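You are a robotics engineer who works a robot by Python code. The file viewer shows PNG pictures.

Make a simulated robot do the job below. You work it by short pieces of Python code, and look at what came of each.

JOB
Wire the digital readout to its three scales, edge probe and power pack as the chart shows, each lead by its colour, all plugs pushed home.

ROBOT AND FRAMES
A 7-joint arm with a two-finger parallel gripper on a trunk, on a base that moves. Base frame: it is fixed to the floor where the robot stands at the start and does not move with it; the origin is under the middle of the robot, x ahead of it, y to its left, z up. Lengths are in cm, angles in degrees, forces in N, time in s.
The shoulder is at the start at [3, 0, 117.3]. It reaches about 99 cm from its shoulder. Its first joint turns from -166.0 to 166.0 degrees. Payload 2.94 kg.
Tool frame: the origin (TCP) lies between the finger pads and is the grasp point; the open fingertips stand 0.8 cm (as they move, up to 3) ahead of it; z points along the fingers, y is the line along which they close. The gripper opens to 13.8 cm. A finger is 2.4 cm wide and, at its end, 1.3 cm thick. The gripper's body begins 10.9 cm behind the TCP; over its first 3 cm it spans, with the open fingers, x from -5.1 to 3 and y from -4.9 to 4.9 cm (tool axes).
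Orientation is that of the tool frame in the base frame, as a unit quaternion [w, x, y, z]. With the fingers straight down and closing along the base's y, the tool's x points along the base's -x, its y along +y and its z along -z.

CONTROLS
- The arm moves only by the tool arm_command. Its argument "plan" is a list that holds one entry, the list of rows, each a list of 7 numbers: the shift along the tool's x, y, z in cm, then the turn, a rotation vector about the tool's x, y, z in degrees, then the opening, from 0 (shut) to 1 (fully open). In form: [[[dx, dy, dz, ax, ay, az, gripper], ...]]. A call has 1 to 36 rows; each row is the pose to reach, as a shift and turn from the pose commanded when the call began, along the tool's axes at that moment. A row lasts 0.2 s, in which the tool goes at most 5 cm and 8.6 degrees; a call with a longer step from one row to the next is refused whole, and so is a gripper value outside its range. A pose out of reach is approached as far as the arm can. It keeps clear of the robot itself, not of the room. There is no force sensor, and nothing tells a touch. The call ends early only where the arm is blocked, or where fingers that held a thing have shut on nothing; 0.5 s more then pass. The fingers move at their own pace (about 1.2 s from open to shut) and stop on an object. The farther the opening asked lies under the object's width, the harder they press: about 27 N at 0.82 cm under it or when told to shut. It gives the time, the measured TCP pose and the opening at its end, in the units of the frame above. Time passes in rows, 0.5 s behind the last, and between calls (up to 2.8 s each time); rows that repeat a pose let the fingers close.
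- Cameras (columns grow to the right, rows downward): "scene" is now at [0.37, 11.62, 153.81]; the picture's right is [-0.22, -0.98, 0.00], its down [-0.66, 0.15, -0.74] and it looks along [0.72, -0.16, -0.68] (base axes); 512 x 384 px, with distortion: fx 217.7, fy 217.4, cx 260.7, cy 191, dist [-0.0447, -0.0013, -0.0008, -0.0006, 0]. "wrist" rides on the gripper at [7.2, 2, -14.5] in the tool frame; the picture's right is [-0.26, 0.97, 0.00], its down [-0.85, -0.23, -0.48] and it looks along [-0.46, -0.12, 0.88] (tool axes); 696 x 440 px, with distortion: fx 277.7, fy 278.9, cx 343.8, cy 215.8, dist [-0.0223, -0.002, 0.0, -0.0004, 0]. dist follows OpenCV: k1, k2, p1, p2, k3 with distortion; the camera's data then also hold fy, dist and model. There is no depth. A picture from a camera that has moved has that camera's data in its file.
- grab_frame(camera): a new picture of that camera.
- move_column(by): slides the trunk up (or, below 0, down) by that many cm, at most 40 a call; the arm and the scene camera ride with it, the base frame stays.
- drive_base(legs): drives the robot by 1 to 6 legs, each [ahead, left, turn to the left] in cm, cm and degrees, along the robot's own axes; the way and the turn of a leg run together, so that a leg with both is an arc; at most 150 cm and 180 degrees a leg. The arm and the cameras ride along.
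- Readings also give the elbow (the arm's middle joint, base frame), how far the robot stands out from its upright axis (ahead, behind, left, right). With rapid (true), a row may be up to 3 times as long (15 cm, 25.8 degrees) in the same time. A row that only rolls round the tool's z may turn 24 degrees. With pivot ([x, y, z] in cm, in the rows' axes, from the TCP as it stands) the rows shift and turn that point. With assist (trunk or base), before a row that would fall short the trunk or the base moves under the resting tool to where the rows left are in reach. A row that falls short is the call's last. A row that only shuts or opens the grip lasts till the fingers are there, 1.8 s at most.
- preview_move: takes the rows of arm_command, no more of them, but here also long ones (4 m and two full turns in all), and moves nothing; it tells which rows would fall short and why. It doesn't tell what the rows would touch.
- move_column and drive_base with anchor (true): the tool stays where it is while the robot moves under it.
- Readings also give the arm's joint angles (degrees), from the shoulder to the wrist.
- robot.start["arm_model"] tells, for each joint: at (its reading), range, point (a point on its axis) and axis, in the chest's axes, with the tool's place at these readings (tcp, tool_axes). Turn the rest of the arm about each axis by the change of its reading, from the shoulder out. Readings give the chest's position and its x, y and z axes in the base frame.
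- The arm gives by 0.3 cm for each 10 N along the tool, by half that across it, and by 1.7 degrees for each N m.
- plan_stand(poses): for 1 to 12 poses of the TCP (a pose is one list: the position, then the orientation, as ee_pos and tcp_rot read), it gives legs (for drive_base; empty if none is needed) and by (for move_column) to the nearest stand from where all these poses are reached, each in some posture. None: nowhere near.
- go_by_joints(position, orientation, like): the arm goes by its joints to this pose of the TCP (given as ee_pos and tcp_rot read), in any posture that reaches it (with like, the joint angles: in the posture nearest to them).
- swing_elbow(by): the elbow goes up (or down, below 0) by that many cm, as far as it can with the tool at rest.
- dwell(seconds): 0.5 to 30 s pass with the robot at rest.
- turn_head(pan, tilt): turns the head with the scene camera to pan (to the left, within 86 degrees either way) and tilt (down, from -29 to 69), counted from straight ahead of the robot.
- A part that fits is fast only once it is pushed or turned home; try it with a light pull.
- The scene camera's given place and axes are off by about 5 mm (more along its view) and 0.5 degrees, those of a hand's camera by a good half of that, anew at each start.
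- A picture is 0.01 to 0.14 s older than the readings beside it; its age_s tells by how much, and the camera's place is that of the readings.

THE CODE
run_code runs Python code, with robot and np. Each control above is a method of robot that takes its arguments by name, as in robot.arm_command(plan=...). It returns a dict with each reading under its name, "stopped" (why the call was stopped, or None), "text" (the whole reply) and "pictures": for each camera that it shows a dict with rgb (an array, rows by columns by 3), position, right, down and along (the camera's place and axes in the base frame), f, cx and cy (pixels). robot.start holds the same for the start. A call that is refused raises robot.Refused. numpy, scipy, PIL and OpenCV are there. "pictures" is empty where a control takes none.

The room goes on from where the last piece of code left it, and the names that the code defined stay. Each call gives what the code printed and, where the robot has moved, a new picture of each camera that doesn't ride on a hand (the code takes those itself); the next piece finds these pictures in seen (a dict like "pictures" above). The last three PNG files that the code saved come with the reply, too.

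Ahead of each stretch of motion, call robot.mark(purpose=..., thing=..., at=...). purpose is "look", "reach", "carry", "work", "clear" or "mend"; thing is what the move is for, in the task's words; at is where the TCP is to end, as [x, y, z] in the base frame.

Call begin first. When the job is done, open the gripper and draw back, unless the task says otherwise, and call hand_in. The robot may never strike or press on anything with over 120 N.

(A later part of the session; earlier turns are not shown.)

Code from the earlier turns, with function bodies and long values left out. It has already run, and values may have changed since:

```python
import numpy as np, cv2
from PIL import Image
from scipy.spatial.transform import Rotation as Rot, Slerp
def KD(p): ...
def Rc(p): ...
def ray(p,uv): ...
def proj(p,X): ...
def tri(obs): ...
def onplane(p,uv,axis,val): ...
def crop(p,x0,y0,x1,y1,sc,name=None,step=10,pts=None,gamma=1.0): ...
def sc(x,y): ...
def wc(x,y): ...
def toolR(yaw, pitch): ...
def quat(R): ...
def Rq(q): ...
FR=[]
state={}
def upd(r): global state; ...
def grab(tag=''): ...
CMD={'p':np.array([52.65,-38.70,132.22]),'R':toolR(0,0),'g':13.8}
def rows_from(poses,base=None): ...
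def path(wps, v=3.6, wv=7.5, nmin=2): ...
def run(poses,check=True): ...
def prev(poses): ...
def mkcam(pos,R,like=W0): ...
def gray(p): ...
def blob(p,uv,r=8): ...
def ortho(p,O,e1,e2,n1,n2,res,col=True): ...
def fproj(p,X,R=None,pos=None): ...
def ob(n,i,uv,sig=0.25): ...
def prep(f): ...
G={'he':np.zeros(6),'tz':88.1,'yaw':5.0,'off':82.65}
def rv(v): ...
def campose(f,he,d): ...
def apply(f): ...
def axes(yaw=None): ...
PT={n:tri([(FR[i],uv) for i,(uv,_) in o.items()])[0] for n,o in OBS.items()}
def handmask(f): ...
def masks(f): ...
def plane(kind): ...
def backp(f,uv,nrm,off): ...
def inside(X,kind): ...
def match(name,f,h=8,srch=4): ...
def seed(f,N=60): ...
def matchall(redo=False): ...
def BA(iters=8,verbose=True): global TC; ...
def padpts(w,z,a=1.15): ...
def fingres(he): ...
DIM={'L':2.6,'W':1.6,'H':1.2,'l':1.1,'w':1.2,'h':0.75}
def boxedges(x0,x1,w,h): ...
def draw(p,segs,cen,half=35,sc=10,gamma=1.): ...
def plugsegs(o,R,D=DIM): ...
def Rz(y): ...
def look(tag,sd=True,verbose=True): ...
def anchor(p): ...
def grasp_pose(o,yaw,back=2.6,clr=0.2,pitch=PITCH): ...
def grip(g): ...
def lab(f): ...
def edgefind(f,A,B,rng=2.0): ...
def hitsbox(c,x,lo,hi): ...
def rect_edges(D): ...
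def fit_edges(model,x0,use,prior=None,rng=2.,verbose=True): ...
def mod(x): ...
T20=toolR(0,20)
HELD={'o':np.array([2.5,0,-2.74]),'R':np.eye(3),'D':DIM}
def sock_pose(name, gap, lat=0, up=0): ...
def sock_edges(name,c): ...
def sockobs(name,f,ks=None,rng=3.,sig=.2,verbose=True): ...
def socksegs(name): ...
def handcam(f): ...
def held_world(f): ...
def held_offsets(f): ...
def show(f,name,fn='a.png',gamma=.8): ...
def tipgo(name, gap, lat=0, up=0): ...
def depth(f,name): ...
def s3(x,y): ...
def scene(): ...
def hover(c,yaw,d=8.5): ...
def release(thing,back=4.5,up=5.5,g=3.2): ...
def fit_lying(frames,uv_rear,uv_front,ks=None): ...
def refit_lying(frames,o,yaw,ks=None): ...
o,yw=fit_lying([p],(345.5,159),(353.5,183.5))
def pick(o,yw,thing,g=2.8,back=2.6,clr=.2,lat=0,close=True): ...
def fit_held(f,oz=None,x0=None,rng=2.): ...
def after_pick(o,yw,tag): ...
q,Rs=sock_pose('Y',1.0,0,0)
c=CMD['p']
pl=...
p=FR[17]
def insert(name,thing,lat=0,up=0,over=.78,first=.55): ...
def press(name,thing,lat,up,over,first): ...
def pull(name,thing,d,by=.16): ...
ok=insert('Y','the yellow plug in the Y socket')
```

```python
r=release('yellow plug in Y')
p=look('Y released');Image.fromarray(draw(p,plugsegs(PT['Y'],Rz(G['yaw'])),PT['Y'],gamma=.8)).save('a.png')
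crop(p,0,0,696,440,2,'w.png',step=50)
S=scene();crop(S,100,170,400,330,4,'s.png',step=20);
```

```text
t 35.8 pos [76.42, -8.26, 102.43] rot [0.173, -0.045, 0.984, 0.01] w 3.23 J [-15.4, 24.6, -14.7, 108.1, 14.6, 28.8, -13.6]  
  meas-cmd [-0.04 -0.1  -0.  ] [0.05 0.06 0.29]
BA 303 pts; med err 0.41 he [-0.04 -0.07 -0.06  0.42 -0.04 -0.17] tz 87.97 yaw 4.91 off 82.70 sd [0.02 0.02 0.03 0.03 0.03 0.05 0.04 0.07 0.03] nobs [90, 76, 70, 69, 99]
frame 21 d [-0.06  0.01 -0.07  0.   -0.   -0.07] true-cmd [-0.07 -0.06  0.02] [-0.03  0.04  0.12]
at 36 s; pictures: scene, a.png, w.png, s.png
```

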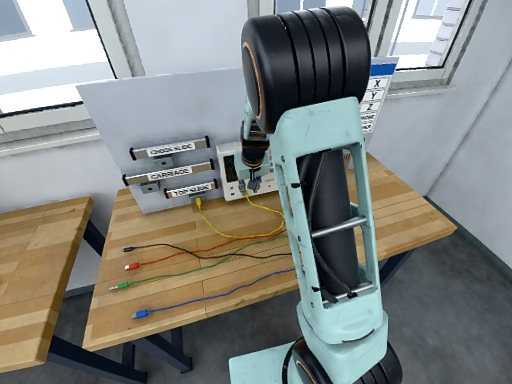

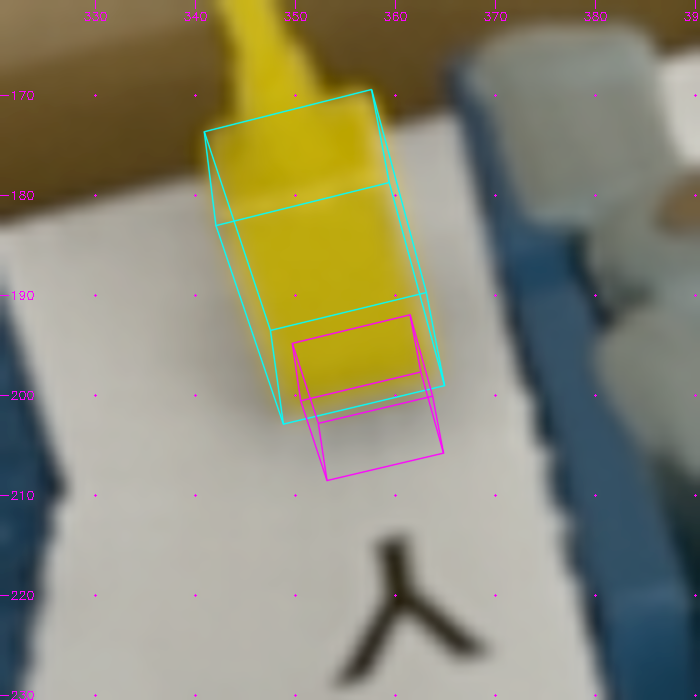

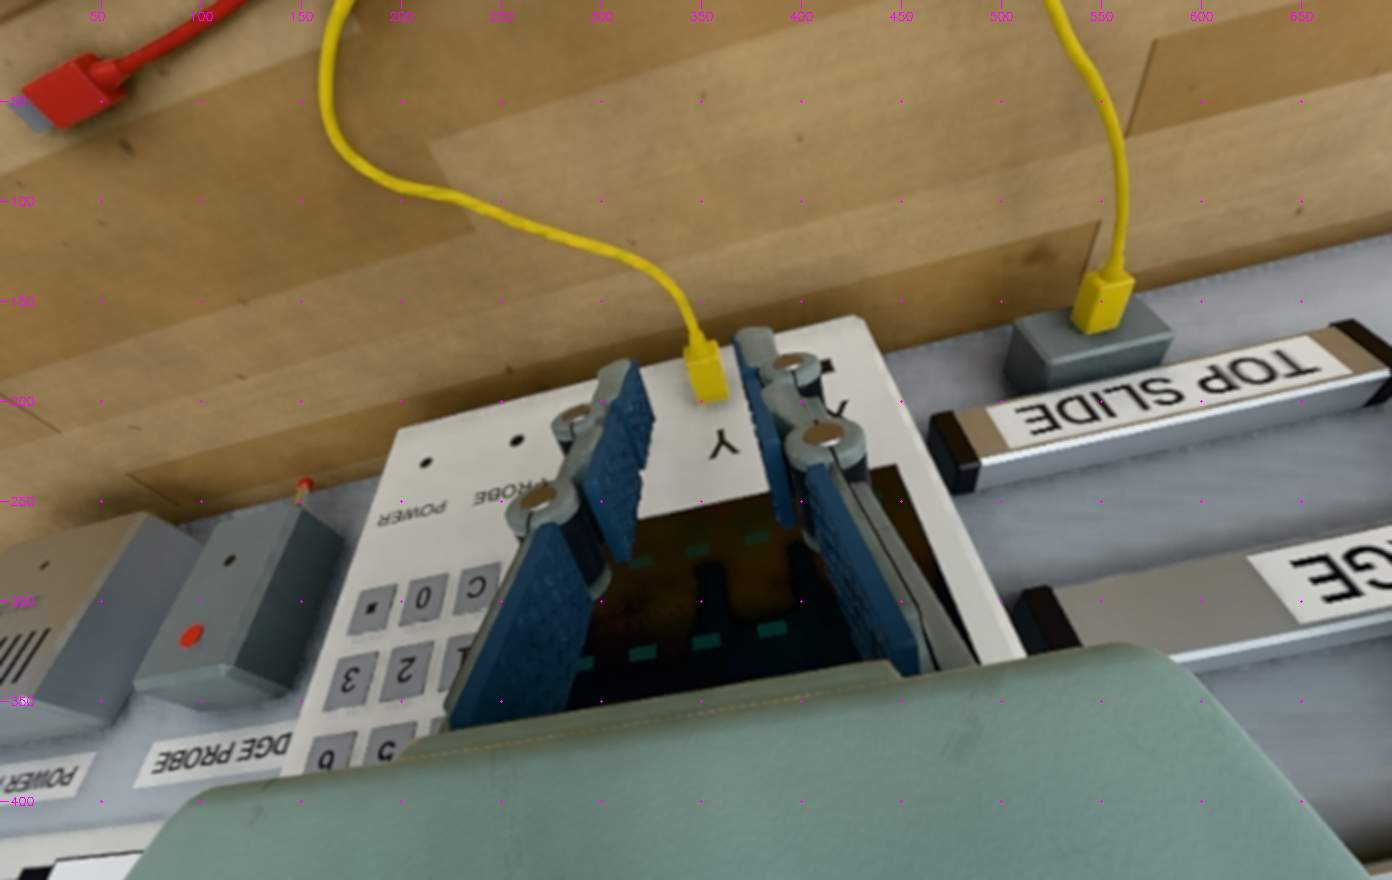

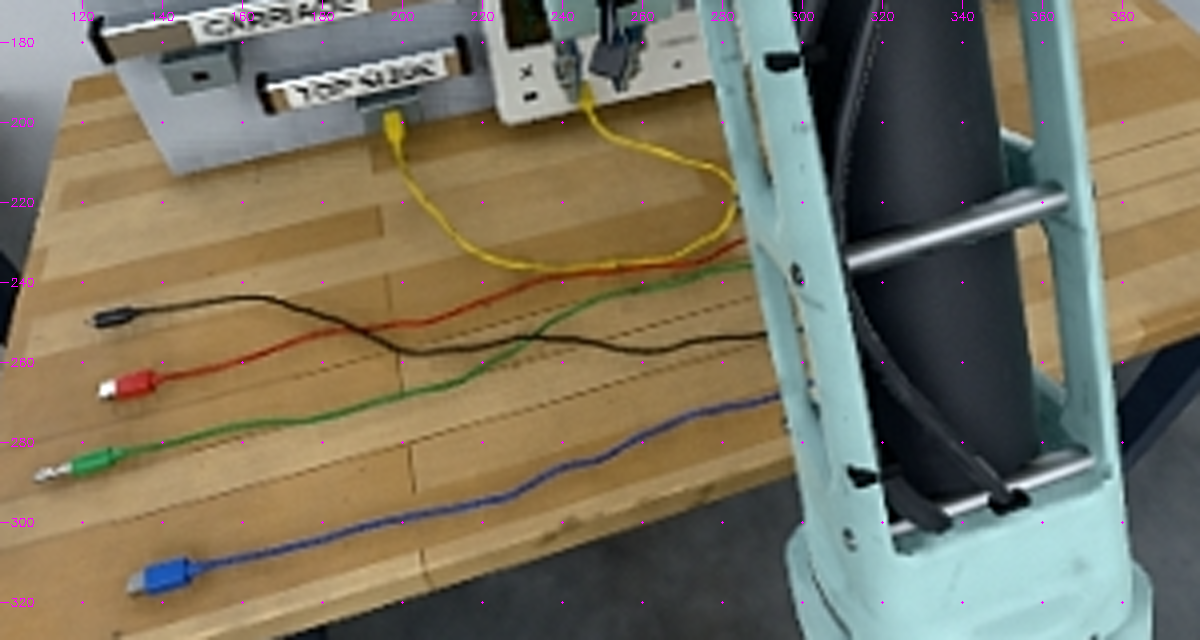

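```python
p=FR[21]
for n in('PROBE','POWER','EDGE','PACK'): sockobs(n,p,verbose=False)
BA(3,False)
CMD['R']=rv([0,0,.1])@CMD['R']
def anchor(p): CMD.update(p=p['tp'].copy())
anchor(p)
o,yw=fit_lying([p],wc(95,76),wc(40,110))
a=draw(p,plugsegs(o,Rz(yw)),o-Rz(yw)[:,0])
q,Rg=hover(o-Rz(yw)[:,0]*1.5,yw,7.5)
robot.mark(purpose='reach',thing='red lead, first plug',at=grasp_pose(o,yw)[0].tolist())
pl=path([(q,Rg,2.8)])
if 'every row' in prev(pl):
    r=run(pl);p=look('redR hover')
    o,yw=refit_lying([p],o,yw)
    crop(p,0,0,696,440,2,'w.png',step=50)
    Image.fromarray(np.hstack([a,draw(p,plugsegs(o,Rz(yw)),o)])).save('a.png')
```

```text
fit [67.555, -30.632, -82.516] sd [0.01 0.02 0.54] 
  [(21, 'Btop+', -0.2), (21, 'Btop-', 0.2), (21, 'Stop+', -0.22), (21, 'Stop-', 0.18), (21, 'Bfront', -0.11), (21, 'Brear', 0.79), (21, 'Sfront', -0.21)]
14 every row is in reach
t 39.0 pos [67.17, -26.45, 95.64] rot [0.131, 0.649, 0.741, -0.113] w 2.9 J [-33.5, 42.0, -52.0, 112.5, 22.9, 34.5, 55.6]  
  meas-cmd [ 0.14  0.15 -0.04] [ 0.1  -0.14  0.12]
BA 324 pts; med err 0.41 he [-0.04 -0.06 -0.07  0.42 -0.03 -0.16] tz 87.97 yaw 4.90 off 82.70 sd [0.02 0.02 0.03 0.03 0.03 0.04 0.04 0.07 0.03] nobs [78, 72, 71, 107, 52]
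frame 22 d [ 0.13  0.   -0.06  0.01 -0.07  0.01] true-cmd [ 0.07  0.11 -0.07] [ 0.02 -0.1   0.12]
fit [67.531, -30.594, -82.904] sd [0.01 0.03 0.63] 
  [(22, 'Btop+', -0.09), (22, 'Btop-', 0.11), (22, 'Stop+', -0.11), (22, 'Stop-', 0.09), (22, 'Bfront', -0.12), (22, 'Brear', 0.48), (22, 'Sfront', -0.22)]
at 39 s; pictures: scene, w.png, a.png
```

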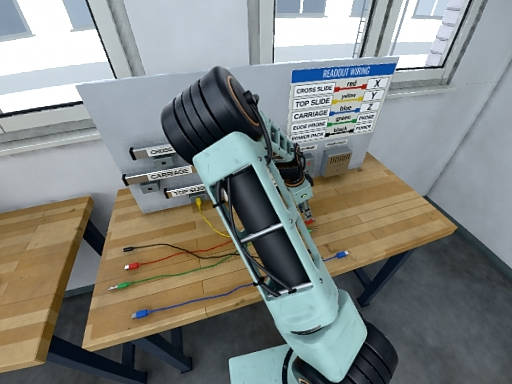

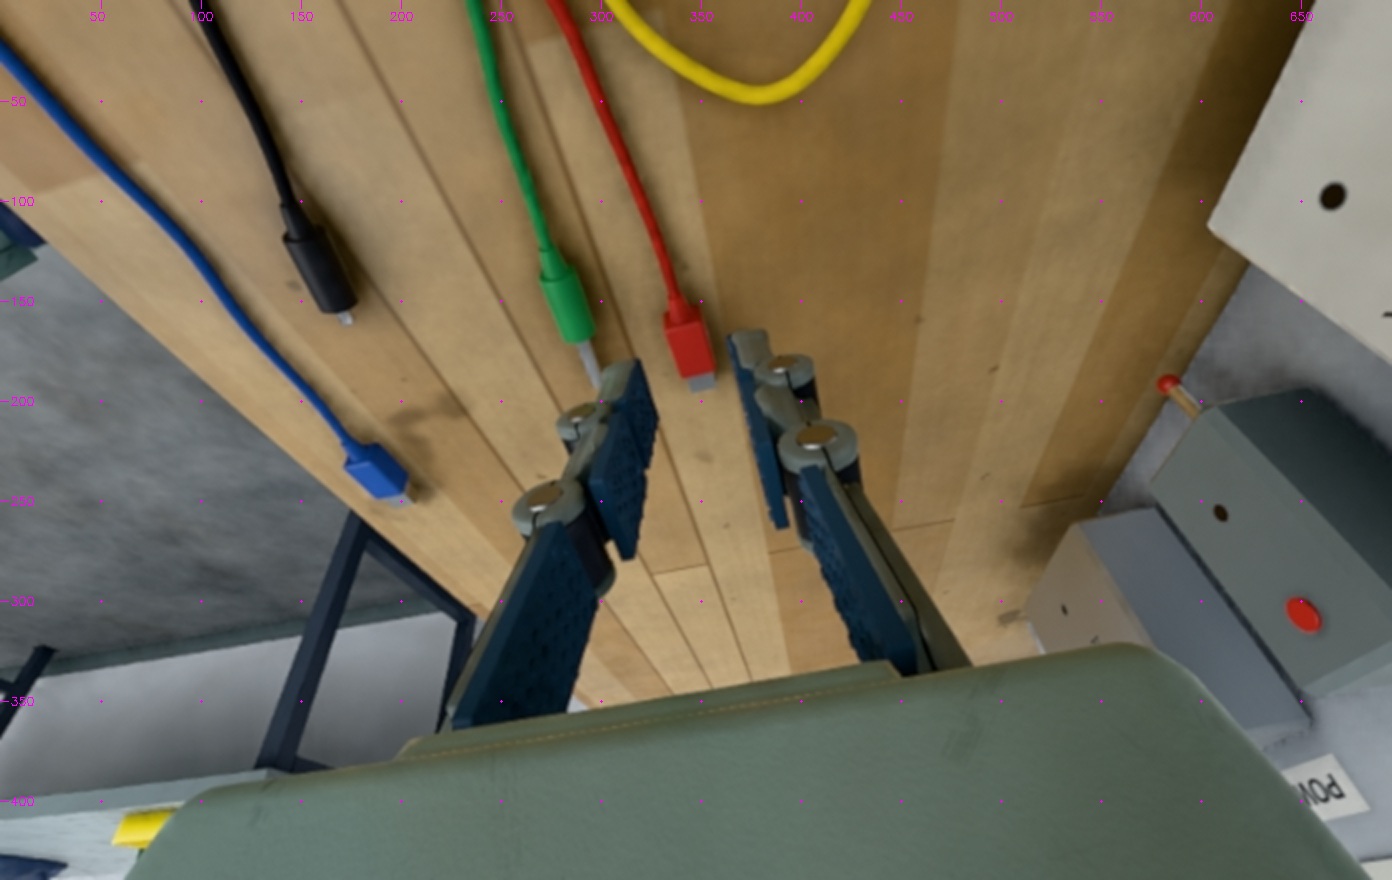

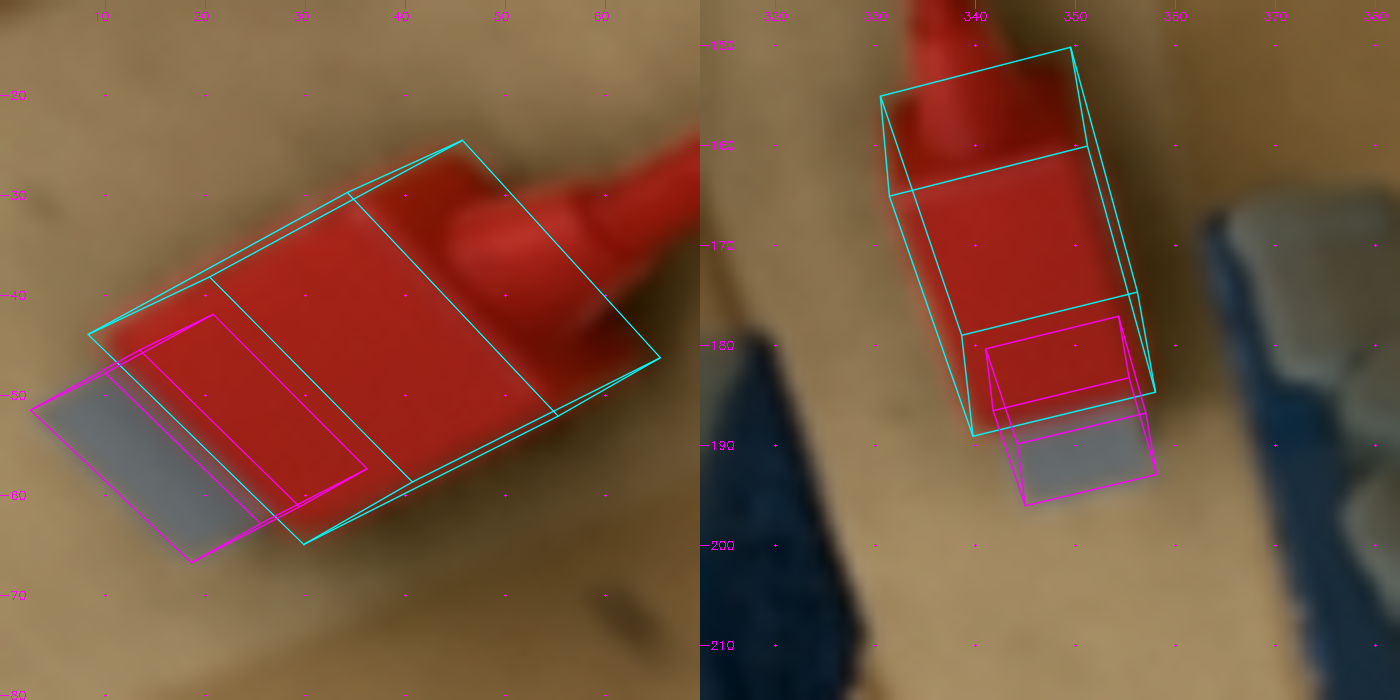

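```python
for n in('POWER','EDGE','PACK'): sockobs(n,FR[22],verbose=False)
BA(3,False)
r=pick(o,yw,'red lead, first plug',g=2.8)
p=after_pick(o,yw,'redR held');show(p,None,'h.png')
def gripok(): return 1.45<state['gripper_width']<1.75 and abs(HELD['o'][0]-2.6)<.25
if gripok():
    anchor(p);q,Rs=sock_pose('X',1.0)
    robot.mark(purpose='carry',thing='red plug to the readout X socket',at=q.tolist())
    c=CMD['p']
    pl=path([(c+[.4,.8,4],toolR(-78,20),None),([74,-20,101],toolR(-25,20),None),([76,-6.5,100.5],toolR(3,20),None),(q,Rs,None)])
    if 'every row' in prev(pl):
        r=run(pl); p=look('X pre')
        crop(p,0,0,696,440,2,'w.png',step=50);held_offsets(p);show(p,'X')
```

```text
t 41.1 pos [67.05, -27.98, 91.34] rot [0.131, 0.651, 0.739, -0.114] w 1.62 J [-27.9, 46.1, -46.7, 112.4, 26.0, 29.1, 53.3]  
  meas-cmd [-0.16  0.03 -0.06] [ 0.01 -0.12  0.17]
BA 337 pts; med err 0.41 he [-0.04 -0.06 -0.06  0.42 -0.03 -0.15] tz 87.97 yaw 4.89 off 82.71 sd [0.02 0.02 0.03 0.03 0.03 0.04 0.04 0.07 0.03] nobs [72, 71, 107, 66, 55]
frame 23 d [-0.01 -0.09 -0.06  0.01 -0.01  0.01] true-cmd [-0.21  0.03 -0.07] [-0.04 -0.08  0.11]
fit [2.66, 0.036] sd [0.03 0.02] 
  [(23, 'Btop-', 0.64), (23, 'Stop-', 0.04), (23, 'Bfront', 0.19), (23, 'Sfront', -0.21)]
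HELD [ 2.66  0.04 -2.7 ] [0.   0.05 0.  ]
edge offsets px {'Btop-': -0.6, 'Stop-': 0.0, 'Brear': 1.3, 'Bfront': -0.2, 'Sfront': 0.3}
16 every row is in reach
t 44.9 pos [78.55, -2.86, 96.76] rot [0.175, -0.042, 0.984, 0.007] w 1.62 J [-21.3, 33.8, -14.9, 104.2, 16.2, 23.7, -8.3]  
  meas-cmd [ 0.16 -0.08 -0.1 ] [-0.04 -0.12 -0.02]
BA 360 pts; med err 0.42 he [-0.05 -0.06 -0.06  0.42 -0.02 -0.15] tz 87.97 yaw 4.90 off 82.70 sd [0.02 0.02 0.03 0.03 0.03 0.04 0.04 0.07 0.03] nobs [79, 121, 69, 58, 98]
frame 24 d [-0.01  0.02 -0.03  0.04  0.08 -0.02] true-cmd [ 0.15 -0.11 -0.01] [ 0.03 -0.03 -0.15]
edge offsets px {'Btop-': -0.6, 'Stop-': None, 'Brear': 1.2, 'Bfront': -0.2, 'Sfront': 0.5}
tip rel. socket (in, left, up) [-0.86 -0.13 -0.01] ang [ 0.02 -0.04 -0.15]
at 45 s; pictures: scene, h.png, w.png, a.png
```

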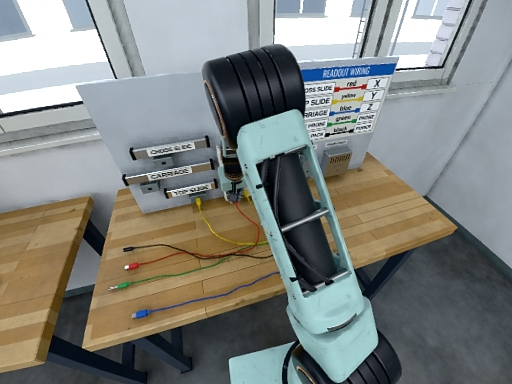

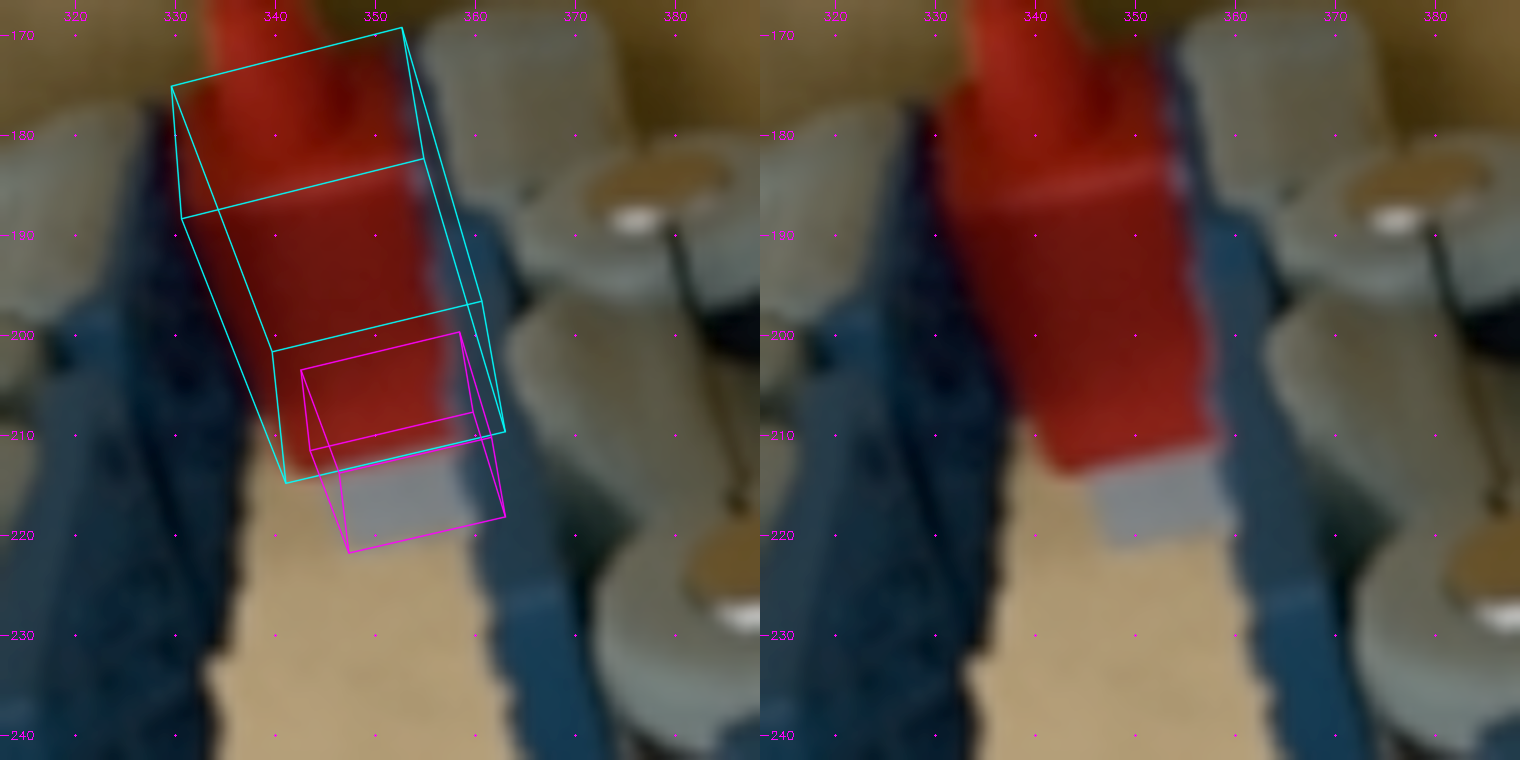

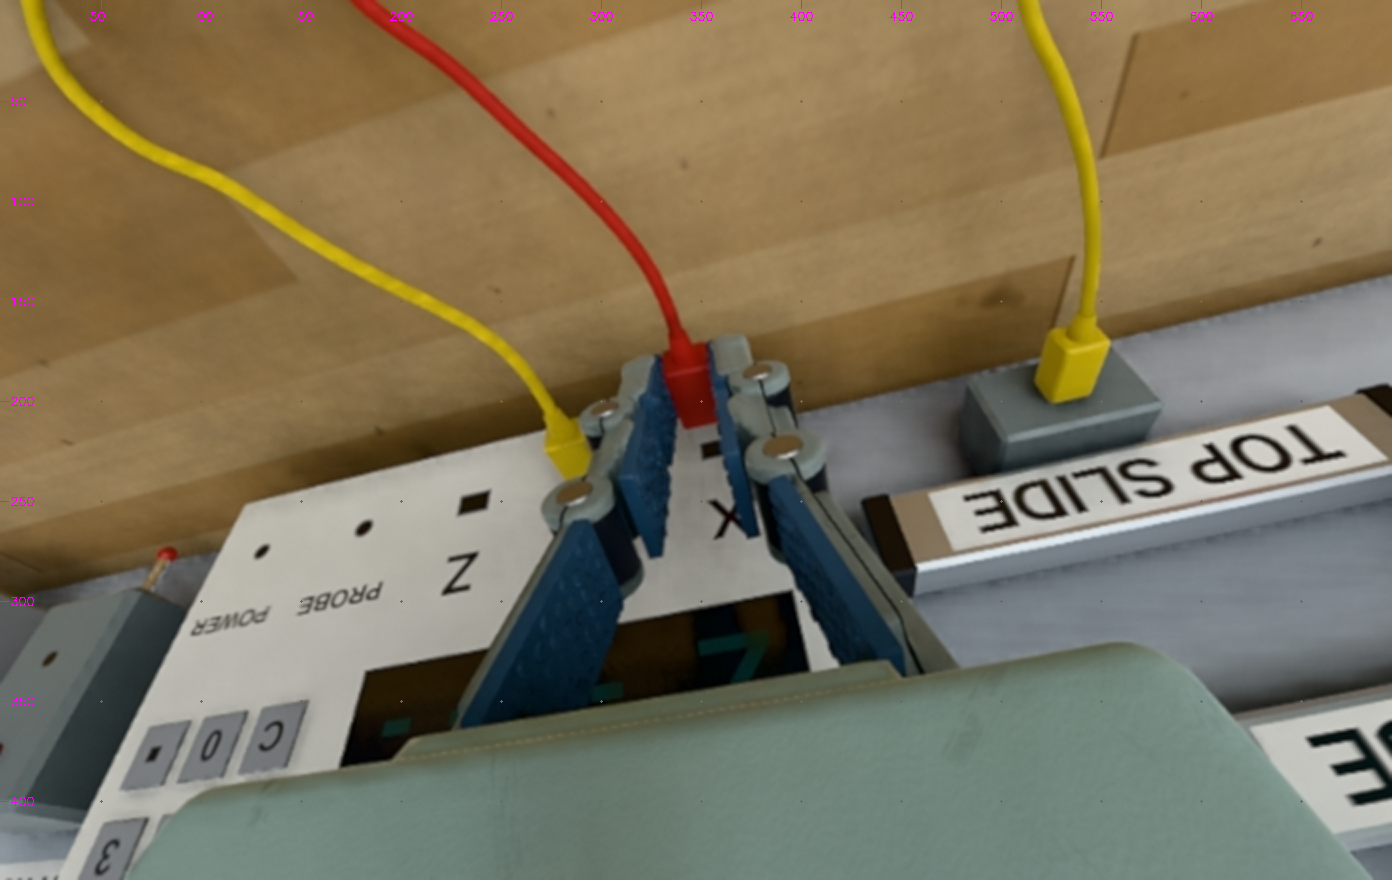

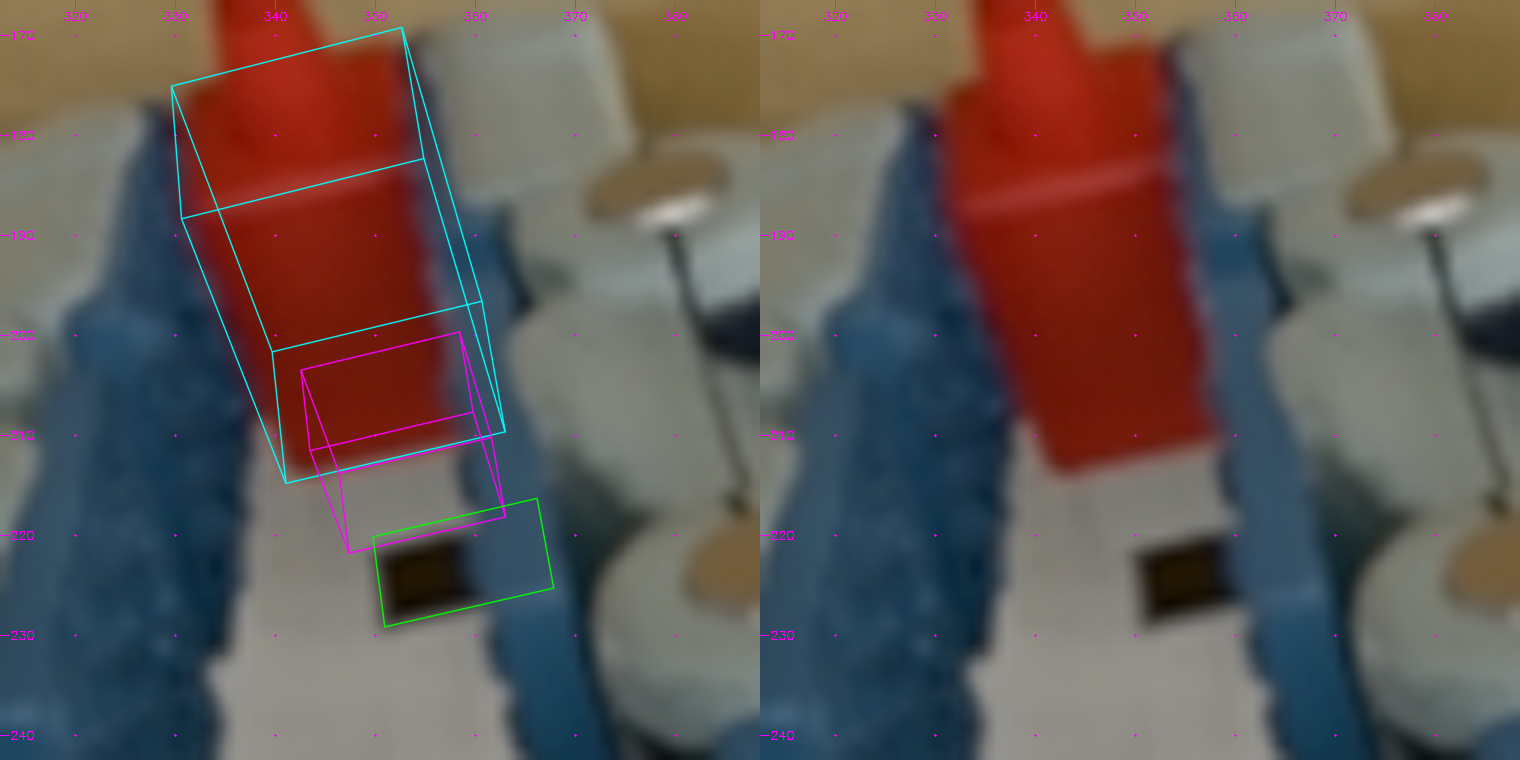

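```python
p=look('X pre2',sd=False)
for n in('Z','PROBE','POWER','EDGE'): sockobs(n,p,verbose=False)
BA(3,False);print(depth(FR[-2],'X'),depth(p,'X'))
HELD['o'][1]=0.02
ok=insert('X','the red plug in the X socket');print(ok)
```

```text
BA 364 pts; med err 0.42 he [-0.05 -0.06 -0.06  0.41 -0.02 -0.15] tz 87.97 yaw 4.90 off 82.70 sd [0.02 0.02 0.03 0.03 0.03 0.04 0.04 0.07 0.03] nobs [121, 69, 58, 102, 104]
frame 25 d [-0.01  0.02 -0.03  0.04  0.07 -0.01] true-cmd [ 0.15 -0.11 -0.01] [ 0.02 -0.04 -0.15]
[-0.86 -0.13 -0.01] [-0.86 -0.13 -0.01]
t 45.9 pos [79.71, -2.52, 96.88] rot [0.169, -0.041, 0.985, 0.008] w 1.62 J [-21.1, 35.4, -15.0, 100.9, 16.0, 26.0, -7.8]  
  meas-cmd [-0.22  0.11  0.01] [ 0.06  0.58 -0.11]
frame 26 d [-0.06 -0.07 -0.02  0.01  0.01  0.02] true-cmd [-0.23 -0.03  0.04] [-0.03  0.5  -0.14]
entered [ 0.29 -0.02  0.  ]
edge offsets px {'Btop-': -0.8, 'Stop-': 1.7, 'Brear': 1.3, 'Bfront': -0.2, 'Sfront': -0.8}
t 47.0 pos [80.5, -2.33, 96.95] rot [0.165, -0.041, 0.985, 0.007] w 1.62 J [-21.0, 36.9, -15.2, 98.1, 15.9, 27.8, -7.4]  
  meas-cmd [-0.84  0.18  0.08] [-0.07  1.03 -0.13]
frame 27 d [-0.    0.06 -0.01  0.03 -0.02 -0.03] true-cmd [-0.76 -0.05  0.05] [-0.1   0.95 -0.21]
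pressed [ 1.15  0.   -0.01]
edge offsets px {'Btop-': -0.8, 'Stop-': None, 'Brear': 1.3, 'Bfront': 0.2, 'Sfront': None}
t 47.6 pos [80.6, -2.56, 96.89] rot [0.175, -0.041, 0.984, 0.008] w 1.62 J [-21.0, 36.0, -14.9, 99.9, 16.0, 25.6, -7.7]  
  meas-cmd [0.23 0.03 0.03] [ 0.09 -0.11 -0.11]
frame 28 d [-0.1  -0.01  0.01  0.04  0.01  0.05] true-cmd [0.16 0.02 0.  ] [-0.01 -0.1  -0.16]
pulled [ 1.15 -0.   -0.  ]
edge offsets px {'Btop-': -0.9, 'Stop-': None, 'Brear': 1.3, 'Bfront': 0.1, 'Sfront': None}
tip rel. socket (in, left, up) [ 1.15 -0.   -0.  ] ang [-0.02 -0.1  -0.17]
True
at 48 s; pictures: scene, a.png
```

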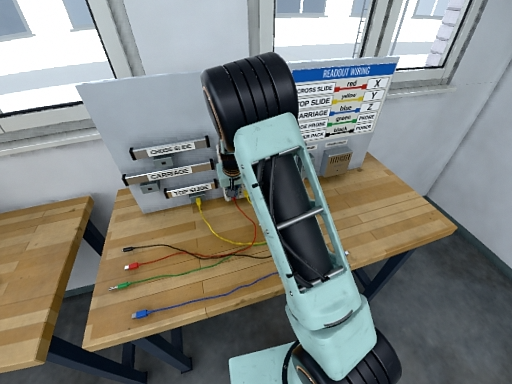

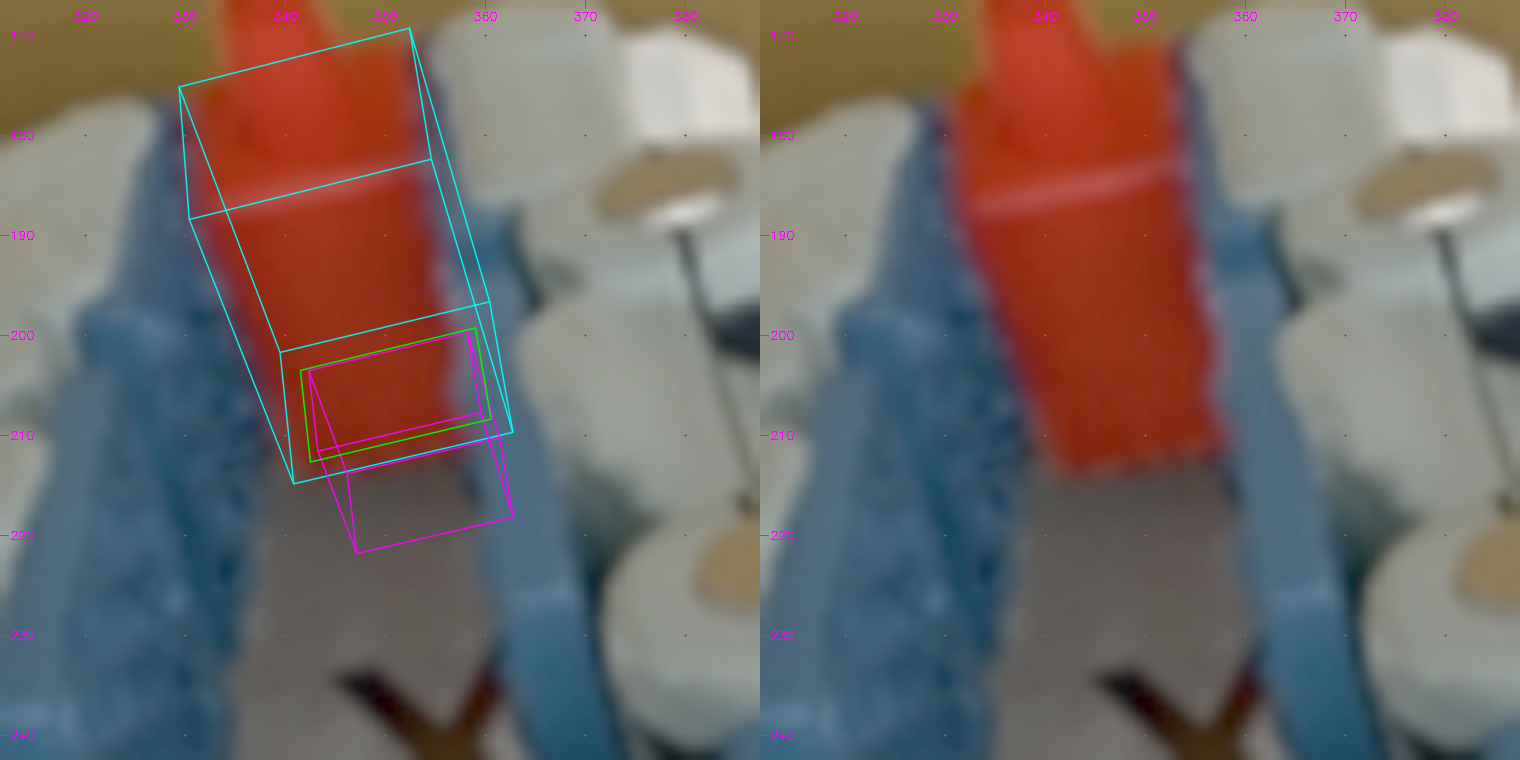

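```python
r=release('red plug in X')
p=look('X released');a=draw(p,plugsegs(PT['X'],Rz(G['yaw'])),PT['X'],gamma=.8)
S=scene();crop(S,100,170,400,330,4,'s.png',step=20)
cb=onplane(FR[22],wc(320,275),2,G['tz']+.6);print(cb)
Image.fromarray(np.hstack([a,draw(FR[1],[],cb,gamma=.7)])).save('a.png')
Image.fromarray(np.hstack([draw(FR[22],[],cb,half=40,gamma=.6),draw(FR[23],[],cb,half=40,gamma=.6)])).save('b.png')
```

```text
t 49.4 pos [75.82, -2.99, 102.45] rot [0.176, -0.041, 0.984, 0.008] w 3.19 J [-24.9, 24.8, -18.1, 108.3, 12.5, 28.3, -5.0]  
  meas-cmd [-0.07 -0.01  0.09] [ 0.09 -0.23 -0.11]
BA 391 pts; med err 0.42 he [-0.04 -0.07 -0.07  0.41 -0.02 -0.15] tz 87.97 yaw 4.92 off 82.70 sd [0.02 0.02 0.03 0.02 0.03 0.04 0.03 0.06 0.03] nobs [116, 90, 95, 89, 133]
frame 29 d [-0.02  0.01  0.06 -0.05  0.07  0.06] true-cmd [-0.11 -0.04  0.13] [ 0.04 -0.24 -0.16]
[ 54.72 -23.93  88.57]
at 49 s; pictures: scene, s.png, a.png, b.png
```

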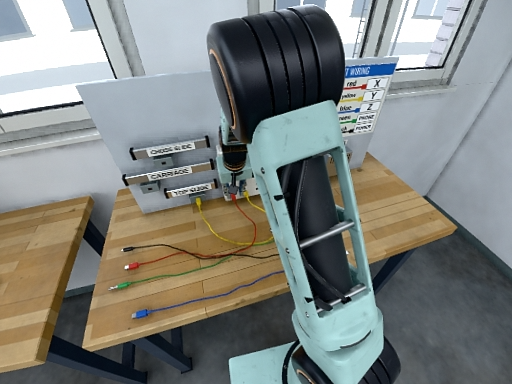

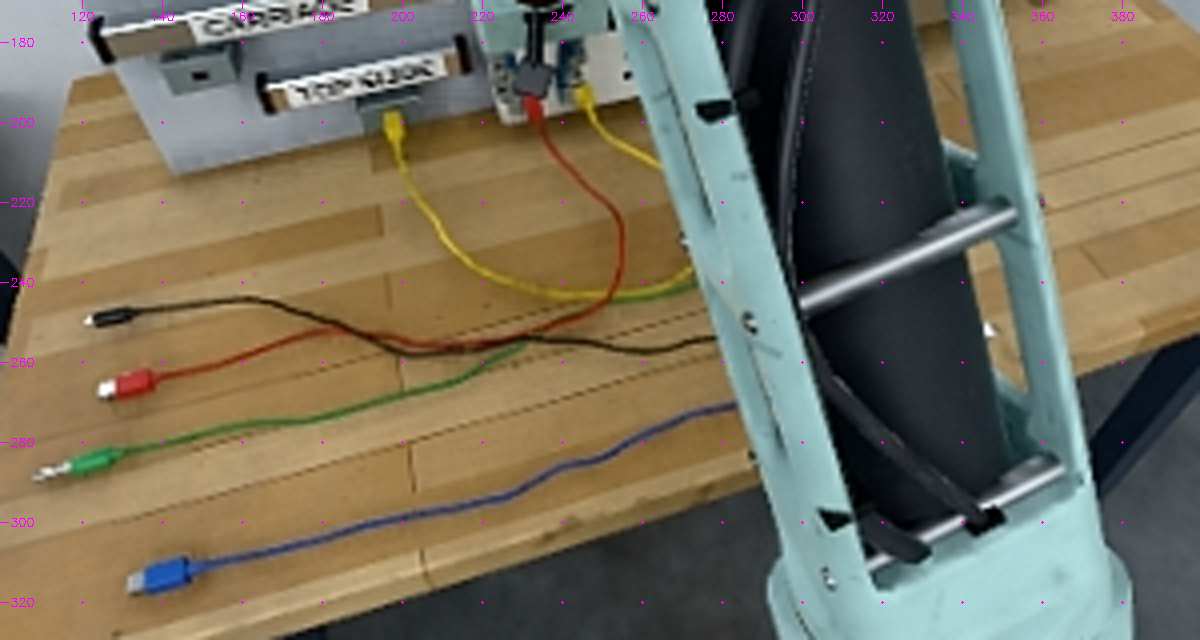

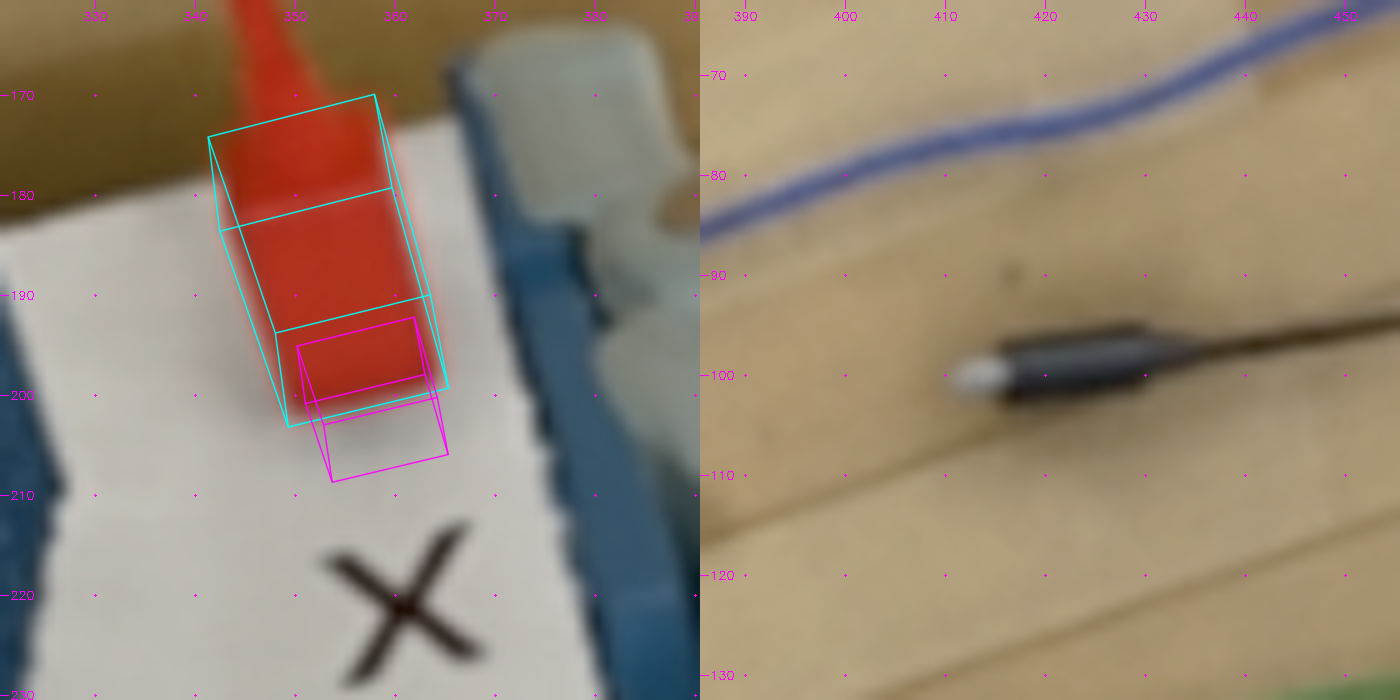

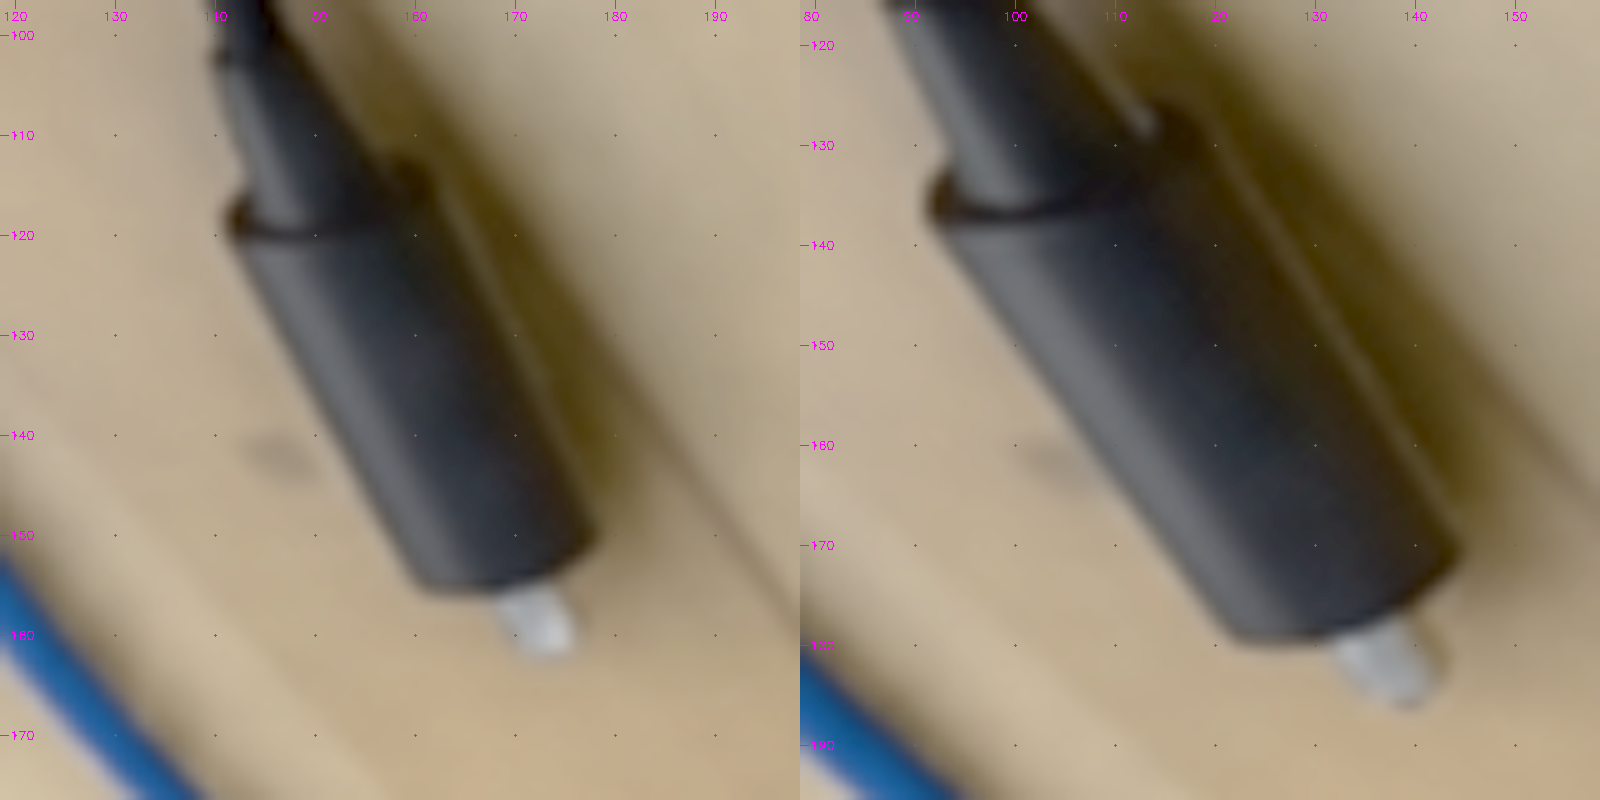

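```python
def cyl_edges(f,o,R,D):
    c=R.T@(f['position']-o);E={};a0=np.arctan2(c[1],c[2]);dd=np.hypot(c[1],c[2])
    def P(x,r,a): return o+R@np.array([x,r*np.sin(a),r*np.cos(a)])
    for sg,nm in((1,'+'),(-1,'-')):
        a=a0+sg*np.arccos(D['Rb']/dd)
        E['B1'+nm]=np.array([P(-D['L']+.15,D['Rb'],a),P(-D['L']/2,D['Rb'],a)]);E['B2'+nm]=np.array([P(-D['L']/2,D['Rb'],a),P(-.15,D['Rb'],a)])
        a=a0+sg*np.arccos(D['rp']/dd)
        E['S'+nm]=np.array([P(max(.6,D['l']-1.6),D['rp'],a),P(D['l']-(.1 if D['l']<2 else .35),D['rp'],a)])
    for nm,x,r in(('Bfront',0,D['Rb']),('Brear',-D['L'],D['Rb']),('Sfront',D['l'],D['rp'])):
        E[nm]=np.array([P(x,r*1.04,a0-.35),P(x,r*1.04,a0+.35)])
    return E
def cylsegs(f,o,R,D):
    c=R.T@(f['position']-o);a0=np.arctan2(c[1],c[2]);out=[]
    def P(x,r,a): return o+R@np.array([x,r*np.sin(a),r*np.cos(a)])
    for x0,x1,r,col in((-D['L'],0,D['Rb'],(0,255,255)),(0,D['l'],D['rp'],(255,0,255))):
        for sg in(1,-1): out.append((P(x0,r,a0+sg*1.54),P(x1,r,a0+sg*1.54),col))
        A=np.linspace(0,2*np.pi,21)
        for x in(x0,x1): out+=[(P(x,r,a),P(x,r,b),col) for a,b in zip(A,A[1:])]
    return out
CK=['B1+','B1-','B2+','B2-','S+','S-','Bfront','Brear','Sfront']
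def fit_cyl(use,o,yaw,D,free=False,rng=2.):
    ks=['L','Rb','l','rp']
    def un(x):
        D2=dict(zip(ks,x[5:]));return np.array([x[0],x[1],G['tz']+D2['Rb']+x[3]]),Rz(x[2])@rv([0,x[4],0]),D2
    def mod(x): return {(f['id'],k):v for f,_ in use for k,v in cyl_edges(f,*un(x)).items()}
    x=fit_edges(mod,[o[0],o[1],yaw,0,0]+[D[k] for k in ks],[(f,[(f['id'],k) for k in kk]) for f,kk in use],[.5,.5,8]+([.08,1.5,.3,.1,.3,.05] if free else [1e-3]*6),rng)
    return un(x)+(x[2],)
z=G['tz']+.6
a=onplane(FR[22],(151.5,115.5),2,z);b=onplane(FR[22],(169.3,152),2,z);print(a,b)
DB=dict(L=2.6,Rb=.58,l=1.0,rp=.275)
kk=['B1-','B2-','S-','Bfront','Brear','Sfront']
ob_,Rb_,DB,ywb=fit_cyl([(FR[1],CK),(FR[22],kk),(FR[23],kk+['S+'])],b,np.degrees(np.arctan2(*(b-a)[[1,0]])),DB,True)
Image.fromarray(np.hstack([draw(FR[i],cylsegs(FR[i],ob_,Rb_,DB),cb,half=40,sc=6,gamma=.6) for i in(1,22,23)])).save('a.png')
z=G['tz']+.72
a=onplane(FR[2],(293,67.7),2,z);b=onplane(FR[2],(264.6,67.2),2,z);print(a,b)
DG=dict(L=2.9,Rb=.72,l=3.0,rp=.32)
og,Rg_,DG,ywg=fit_cyl([(FR[1],CK),(FR[2],CK),(FR[22],CK[:-1])],b,np.degrees(np.arctan2(*(b-a)[[1,0]])),DG,True)
Image.fromarray(np.hstack([draw(FR[i],cylsegs(FR[i],og,Rg_,DG),og,half=40,sc=6,gamma=.7) for i in(2,22,23)])).save('b.png')
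def s4(x,y): return (100+(x+.5)/4-.5,170+(y+.5)/4-.5)
z=G['tz']+.58
a=onplane(S,s4(140,312.5),2,z);b=onplane(S,s4(85,320),2,z);print(a,b,np.degrees(np.arctan2(*(b-a)[[1,0]])))
```

```text
[ 55.13 -22.33  88.57] [ 54.68 -25.19  88.57]
fit [54.728, -25.067, -98.163, 0.032, 0.62, 2.799, 0.651, 0.971, 0.252] sd [0.02 0.02 0.68 0.04 0.92 0.03 0.02 0.05 0.02] 
  [(1, (1, 'B1+'), -0.05), (1, (1, 'B1-'), 0.0), (1, (1, 'B2+'), -0.02), (1, (1, 'B2-'), 0.04), (1, (1, 'S+'), 0.05), (1, (1, 'S-'), -0.05), (1, (1, 'Bfront'), -0.27), (1, (1, 'Brear'), 0.15), (1, (1, 'Sfront'), 0.0), (22, (22, 'B1-'), 0.1), (22, (22, 'B2-'), -0.01), (22, (22, 'S-'), 0.52), (22, (22, 'Bfront'), -0.02), (22, (22, 'Brear'), -0.19), (23, (23, 'B1-'), 0.02), (23, (23, 'B2-'), -0.16), (23, (23, 'S-'), -0.14), (23, (23, 'Bfront'), 0.07), (23, (23, 'Brear'), 0.1)]
[ 62.88 -25.2   88.69] [ 62.98 -28.04  88.69]
fit [63.025, -27.973, -87.894, -0.008, -0.828, 2.756, 0.708, 2.942, 0.245] sd [0.01 0.02 0.27 0.02 0.65 0.03 0.01 0.03 0.01] 
  [(1, (1, 'B1+'), -0.01), (1, (1, 'B1-'), 0.09), (1, (1, 'B2+'), 0.09), (1, (1, 'B2-'), -0.01), (1, (1, 'S+'), -0.42), (1, (1, 'S-'), -0.41), (1, (1, 'Bfront'), -0.29), (1, (1, 'Brear'), 0.01), (1, (1, 'Sfront'), -0.12), (2, (2, 'B1+'), 0.09), (2, (2, 'B1-'), -0.02), (2, (2, 'B2+'), 0.18), (2, (2, 'B2-'), -0.02), (2, (2, 'S+'), -0.04), (2, (2, 'S-'), 0.47), (2, (2, 'Bfront'), 0.0), (2, (2, 'Brear'), -0.39), (2, (2, 'Sfront'), 0.06), (22, (22, 'B1+'), -0.05), (22, (22, 'B1-'), -0.05), (22, (22, 'B2+'), -0.05), (22, (22, 'B2-'), 0.05), (22, (22, 'S+'), 0.05), (22, (22, 'S-'), -0.14), (22, (22, 'Bfront'), 0.1), (22, (22, 'Brear'), 0.19)]
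[69.27 34.64 88.55] [69.47 39.33 88.55] 87.50162428350677
at 49 s; pictures: a.png, b.png
```

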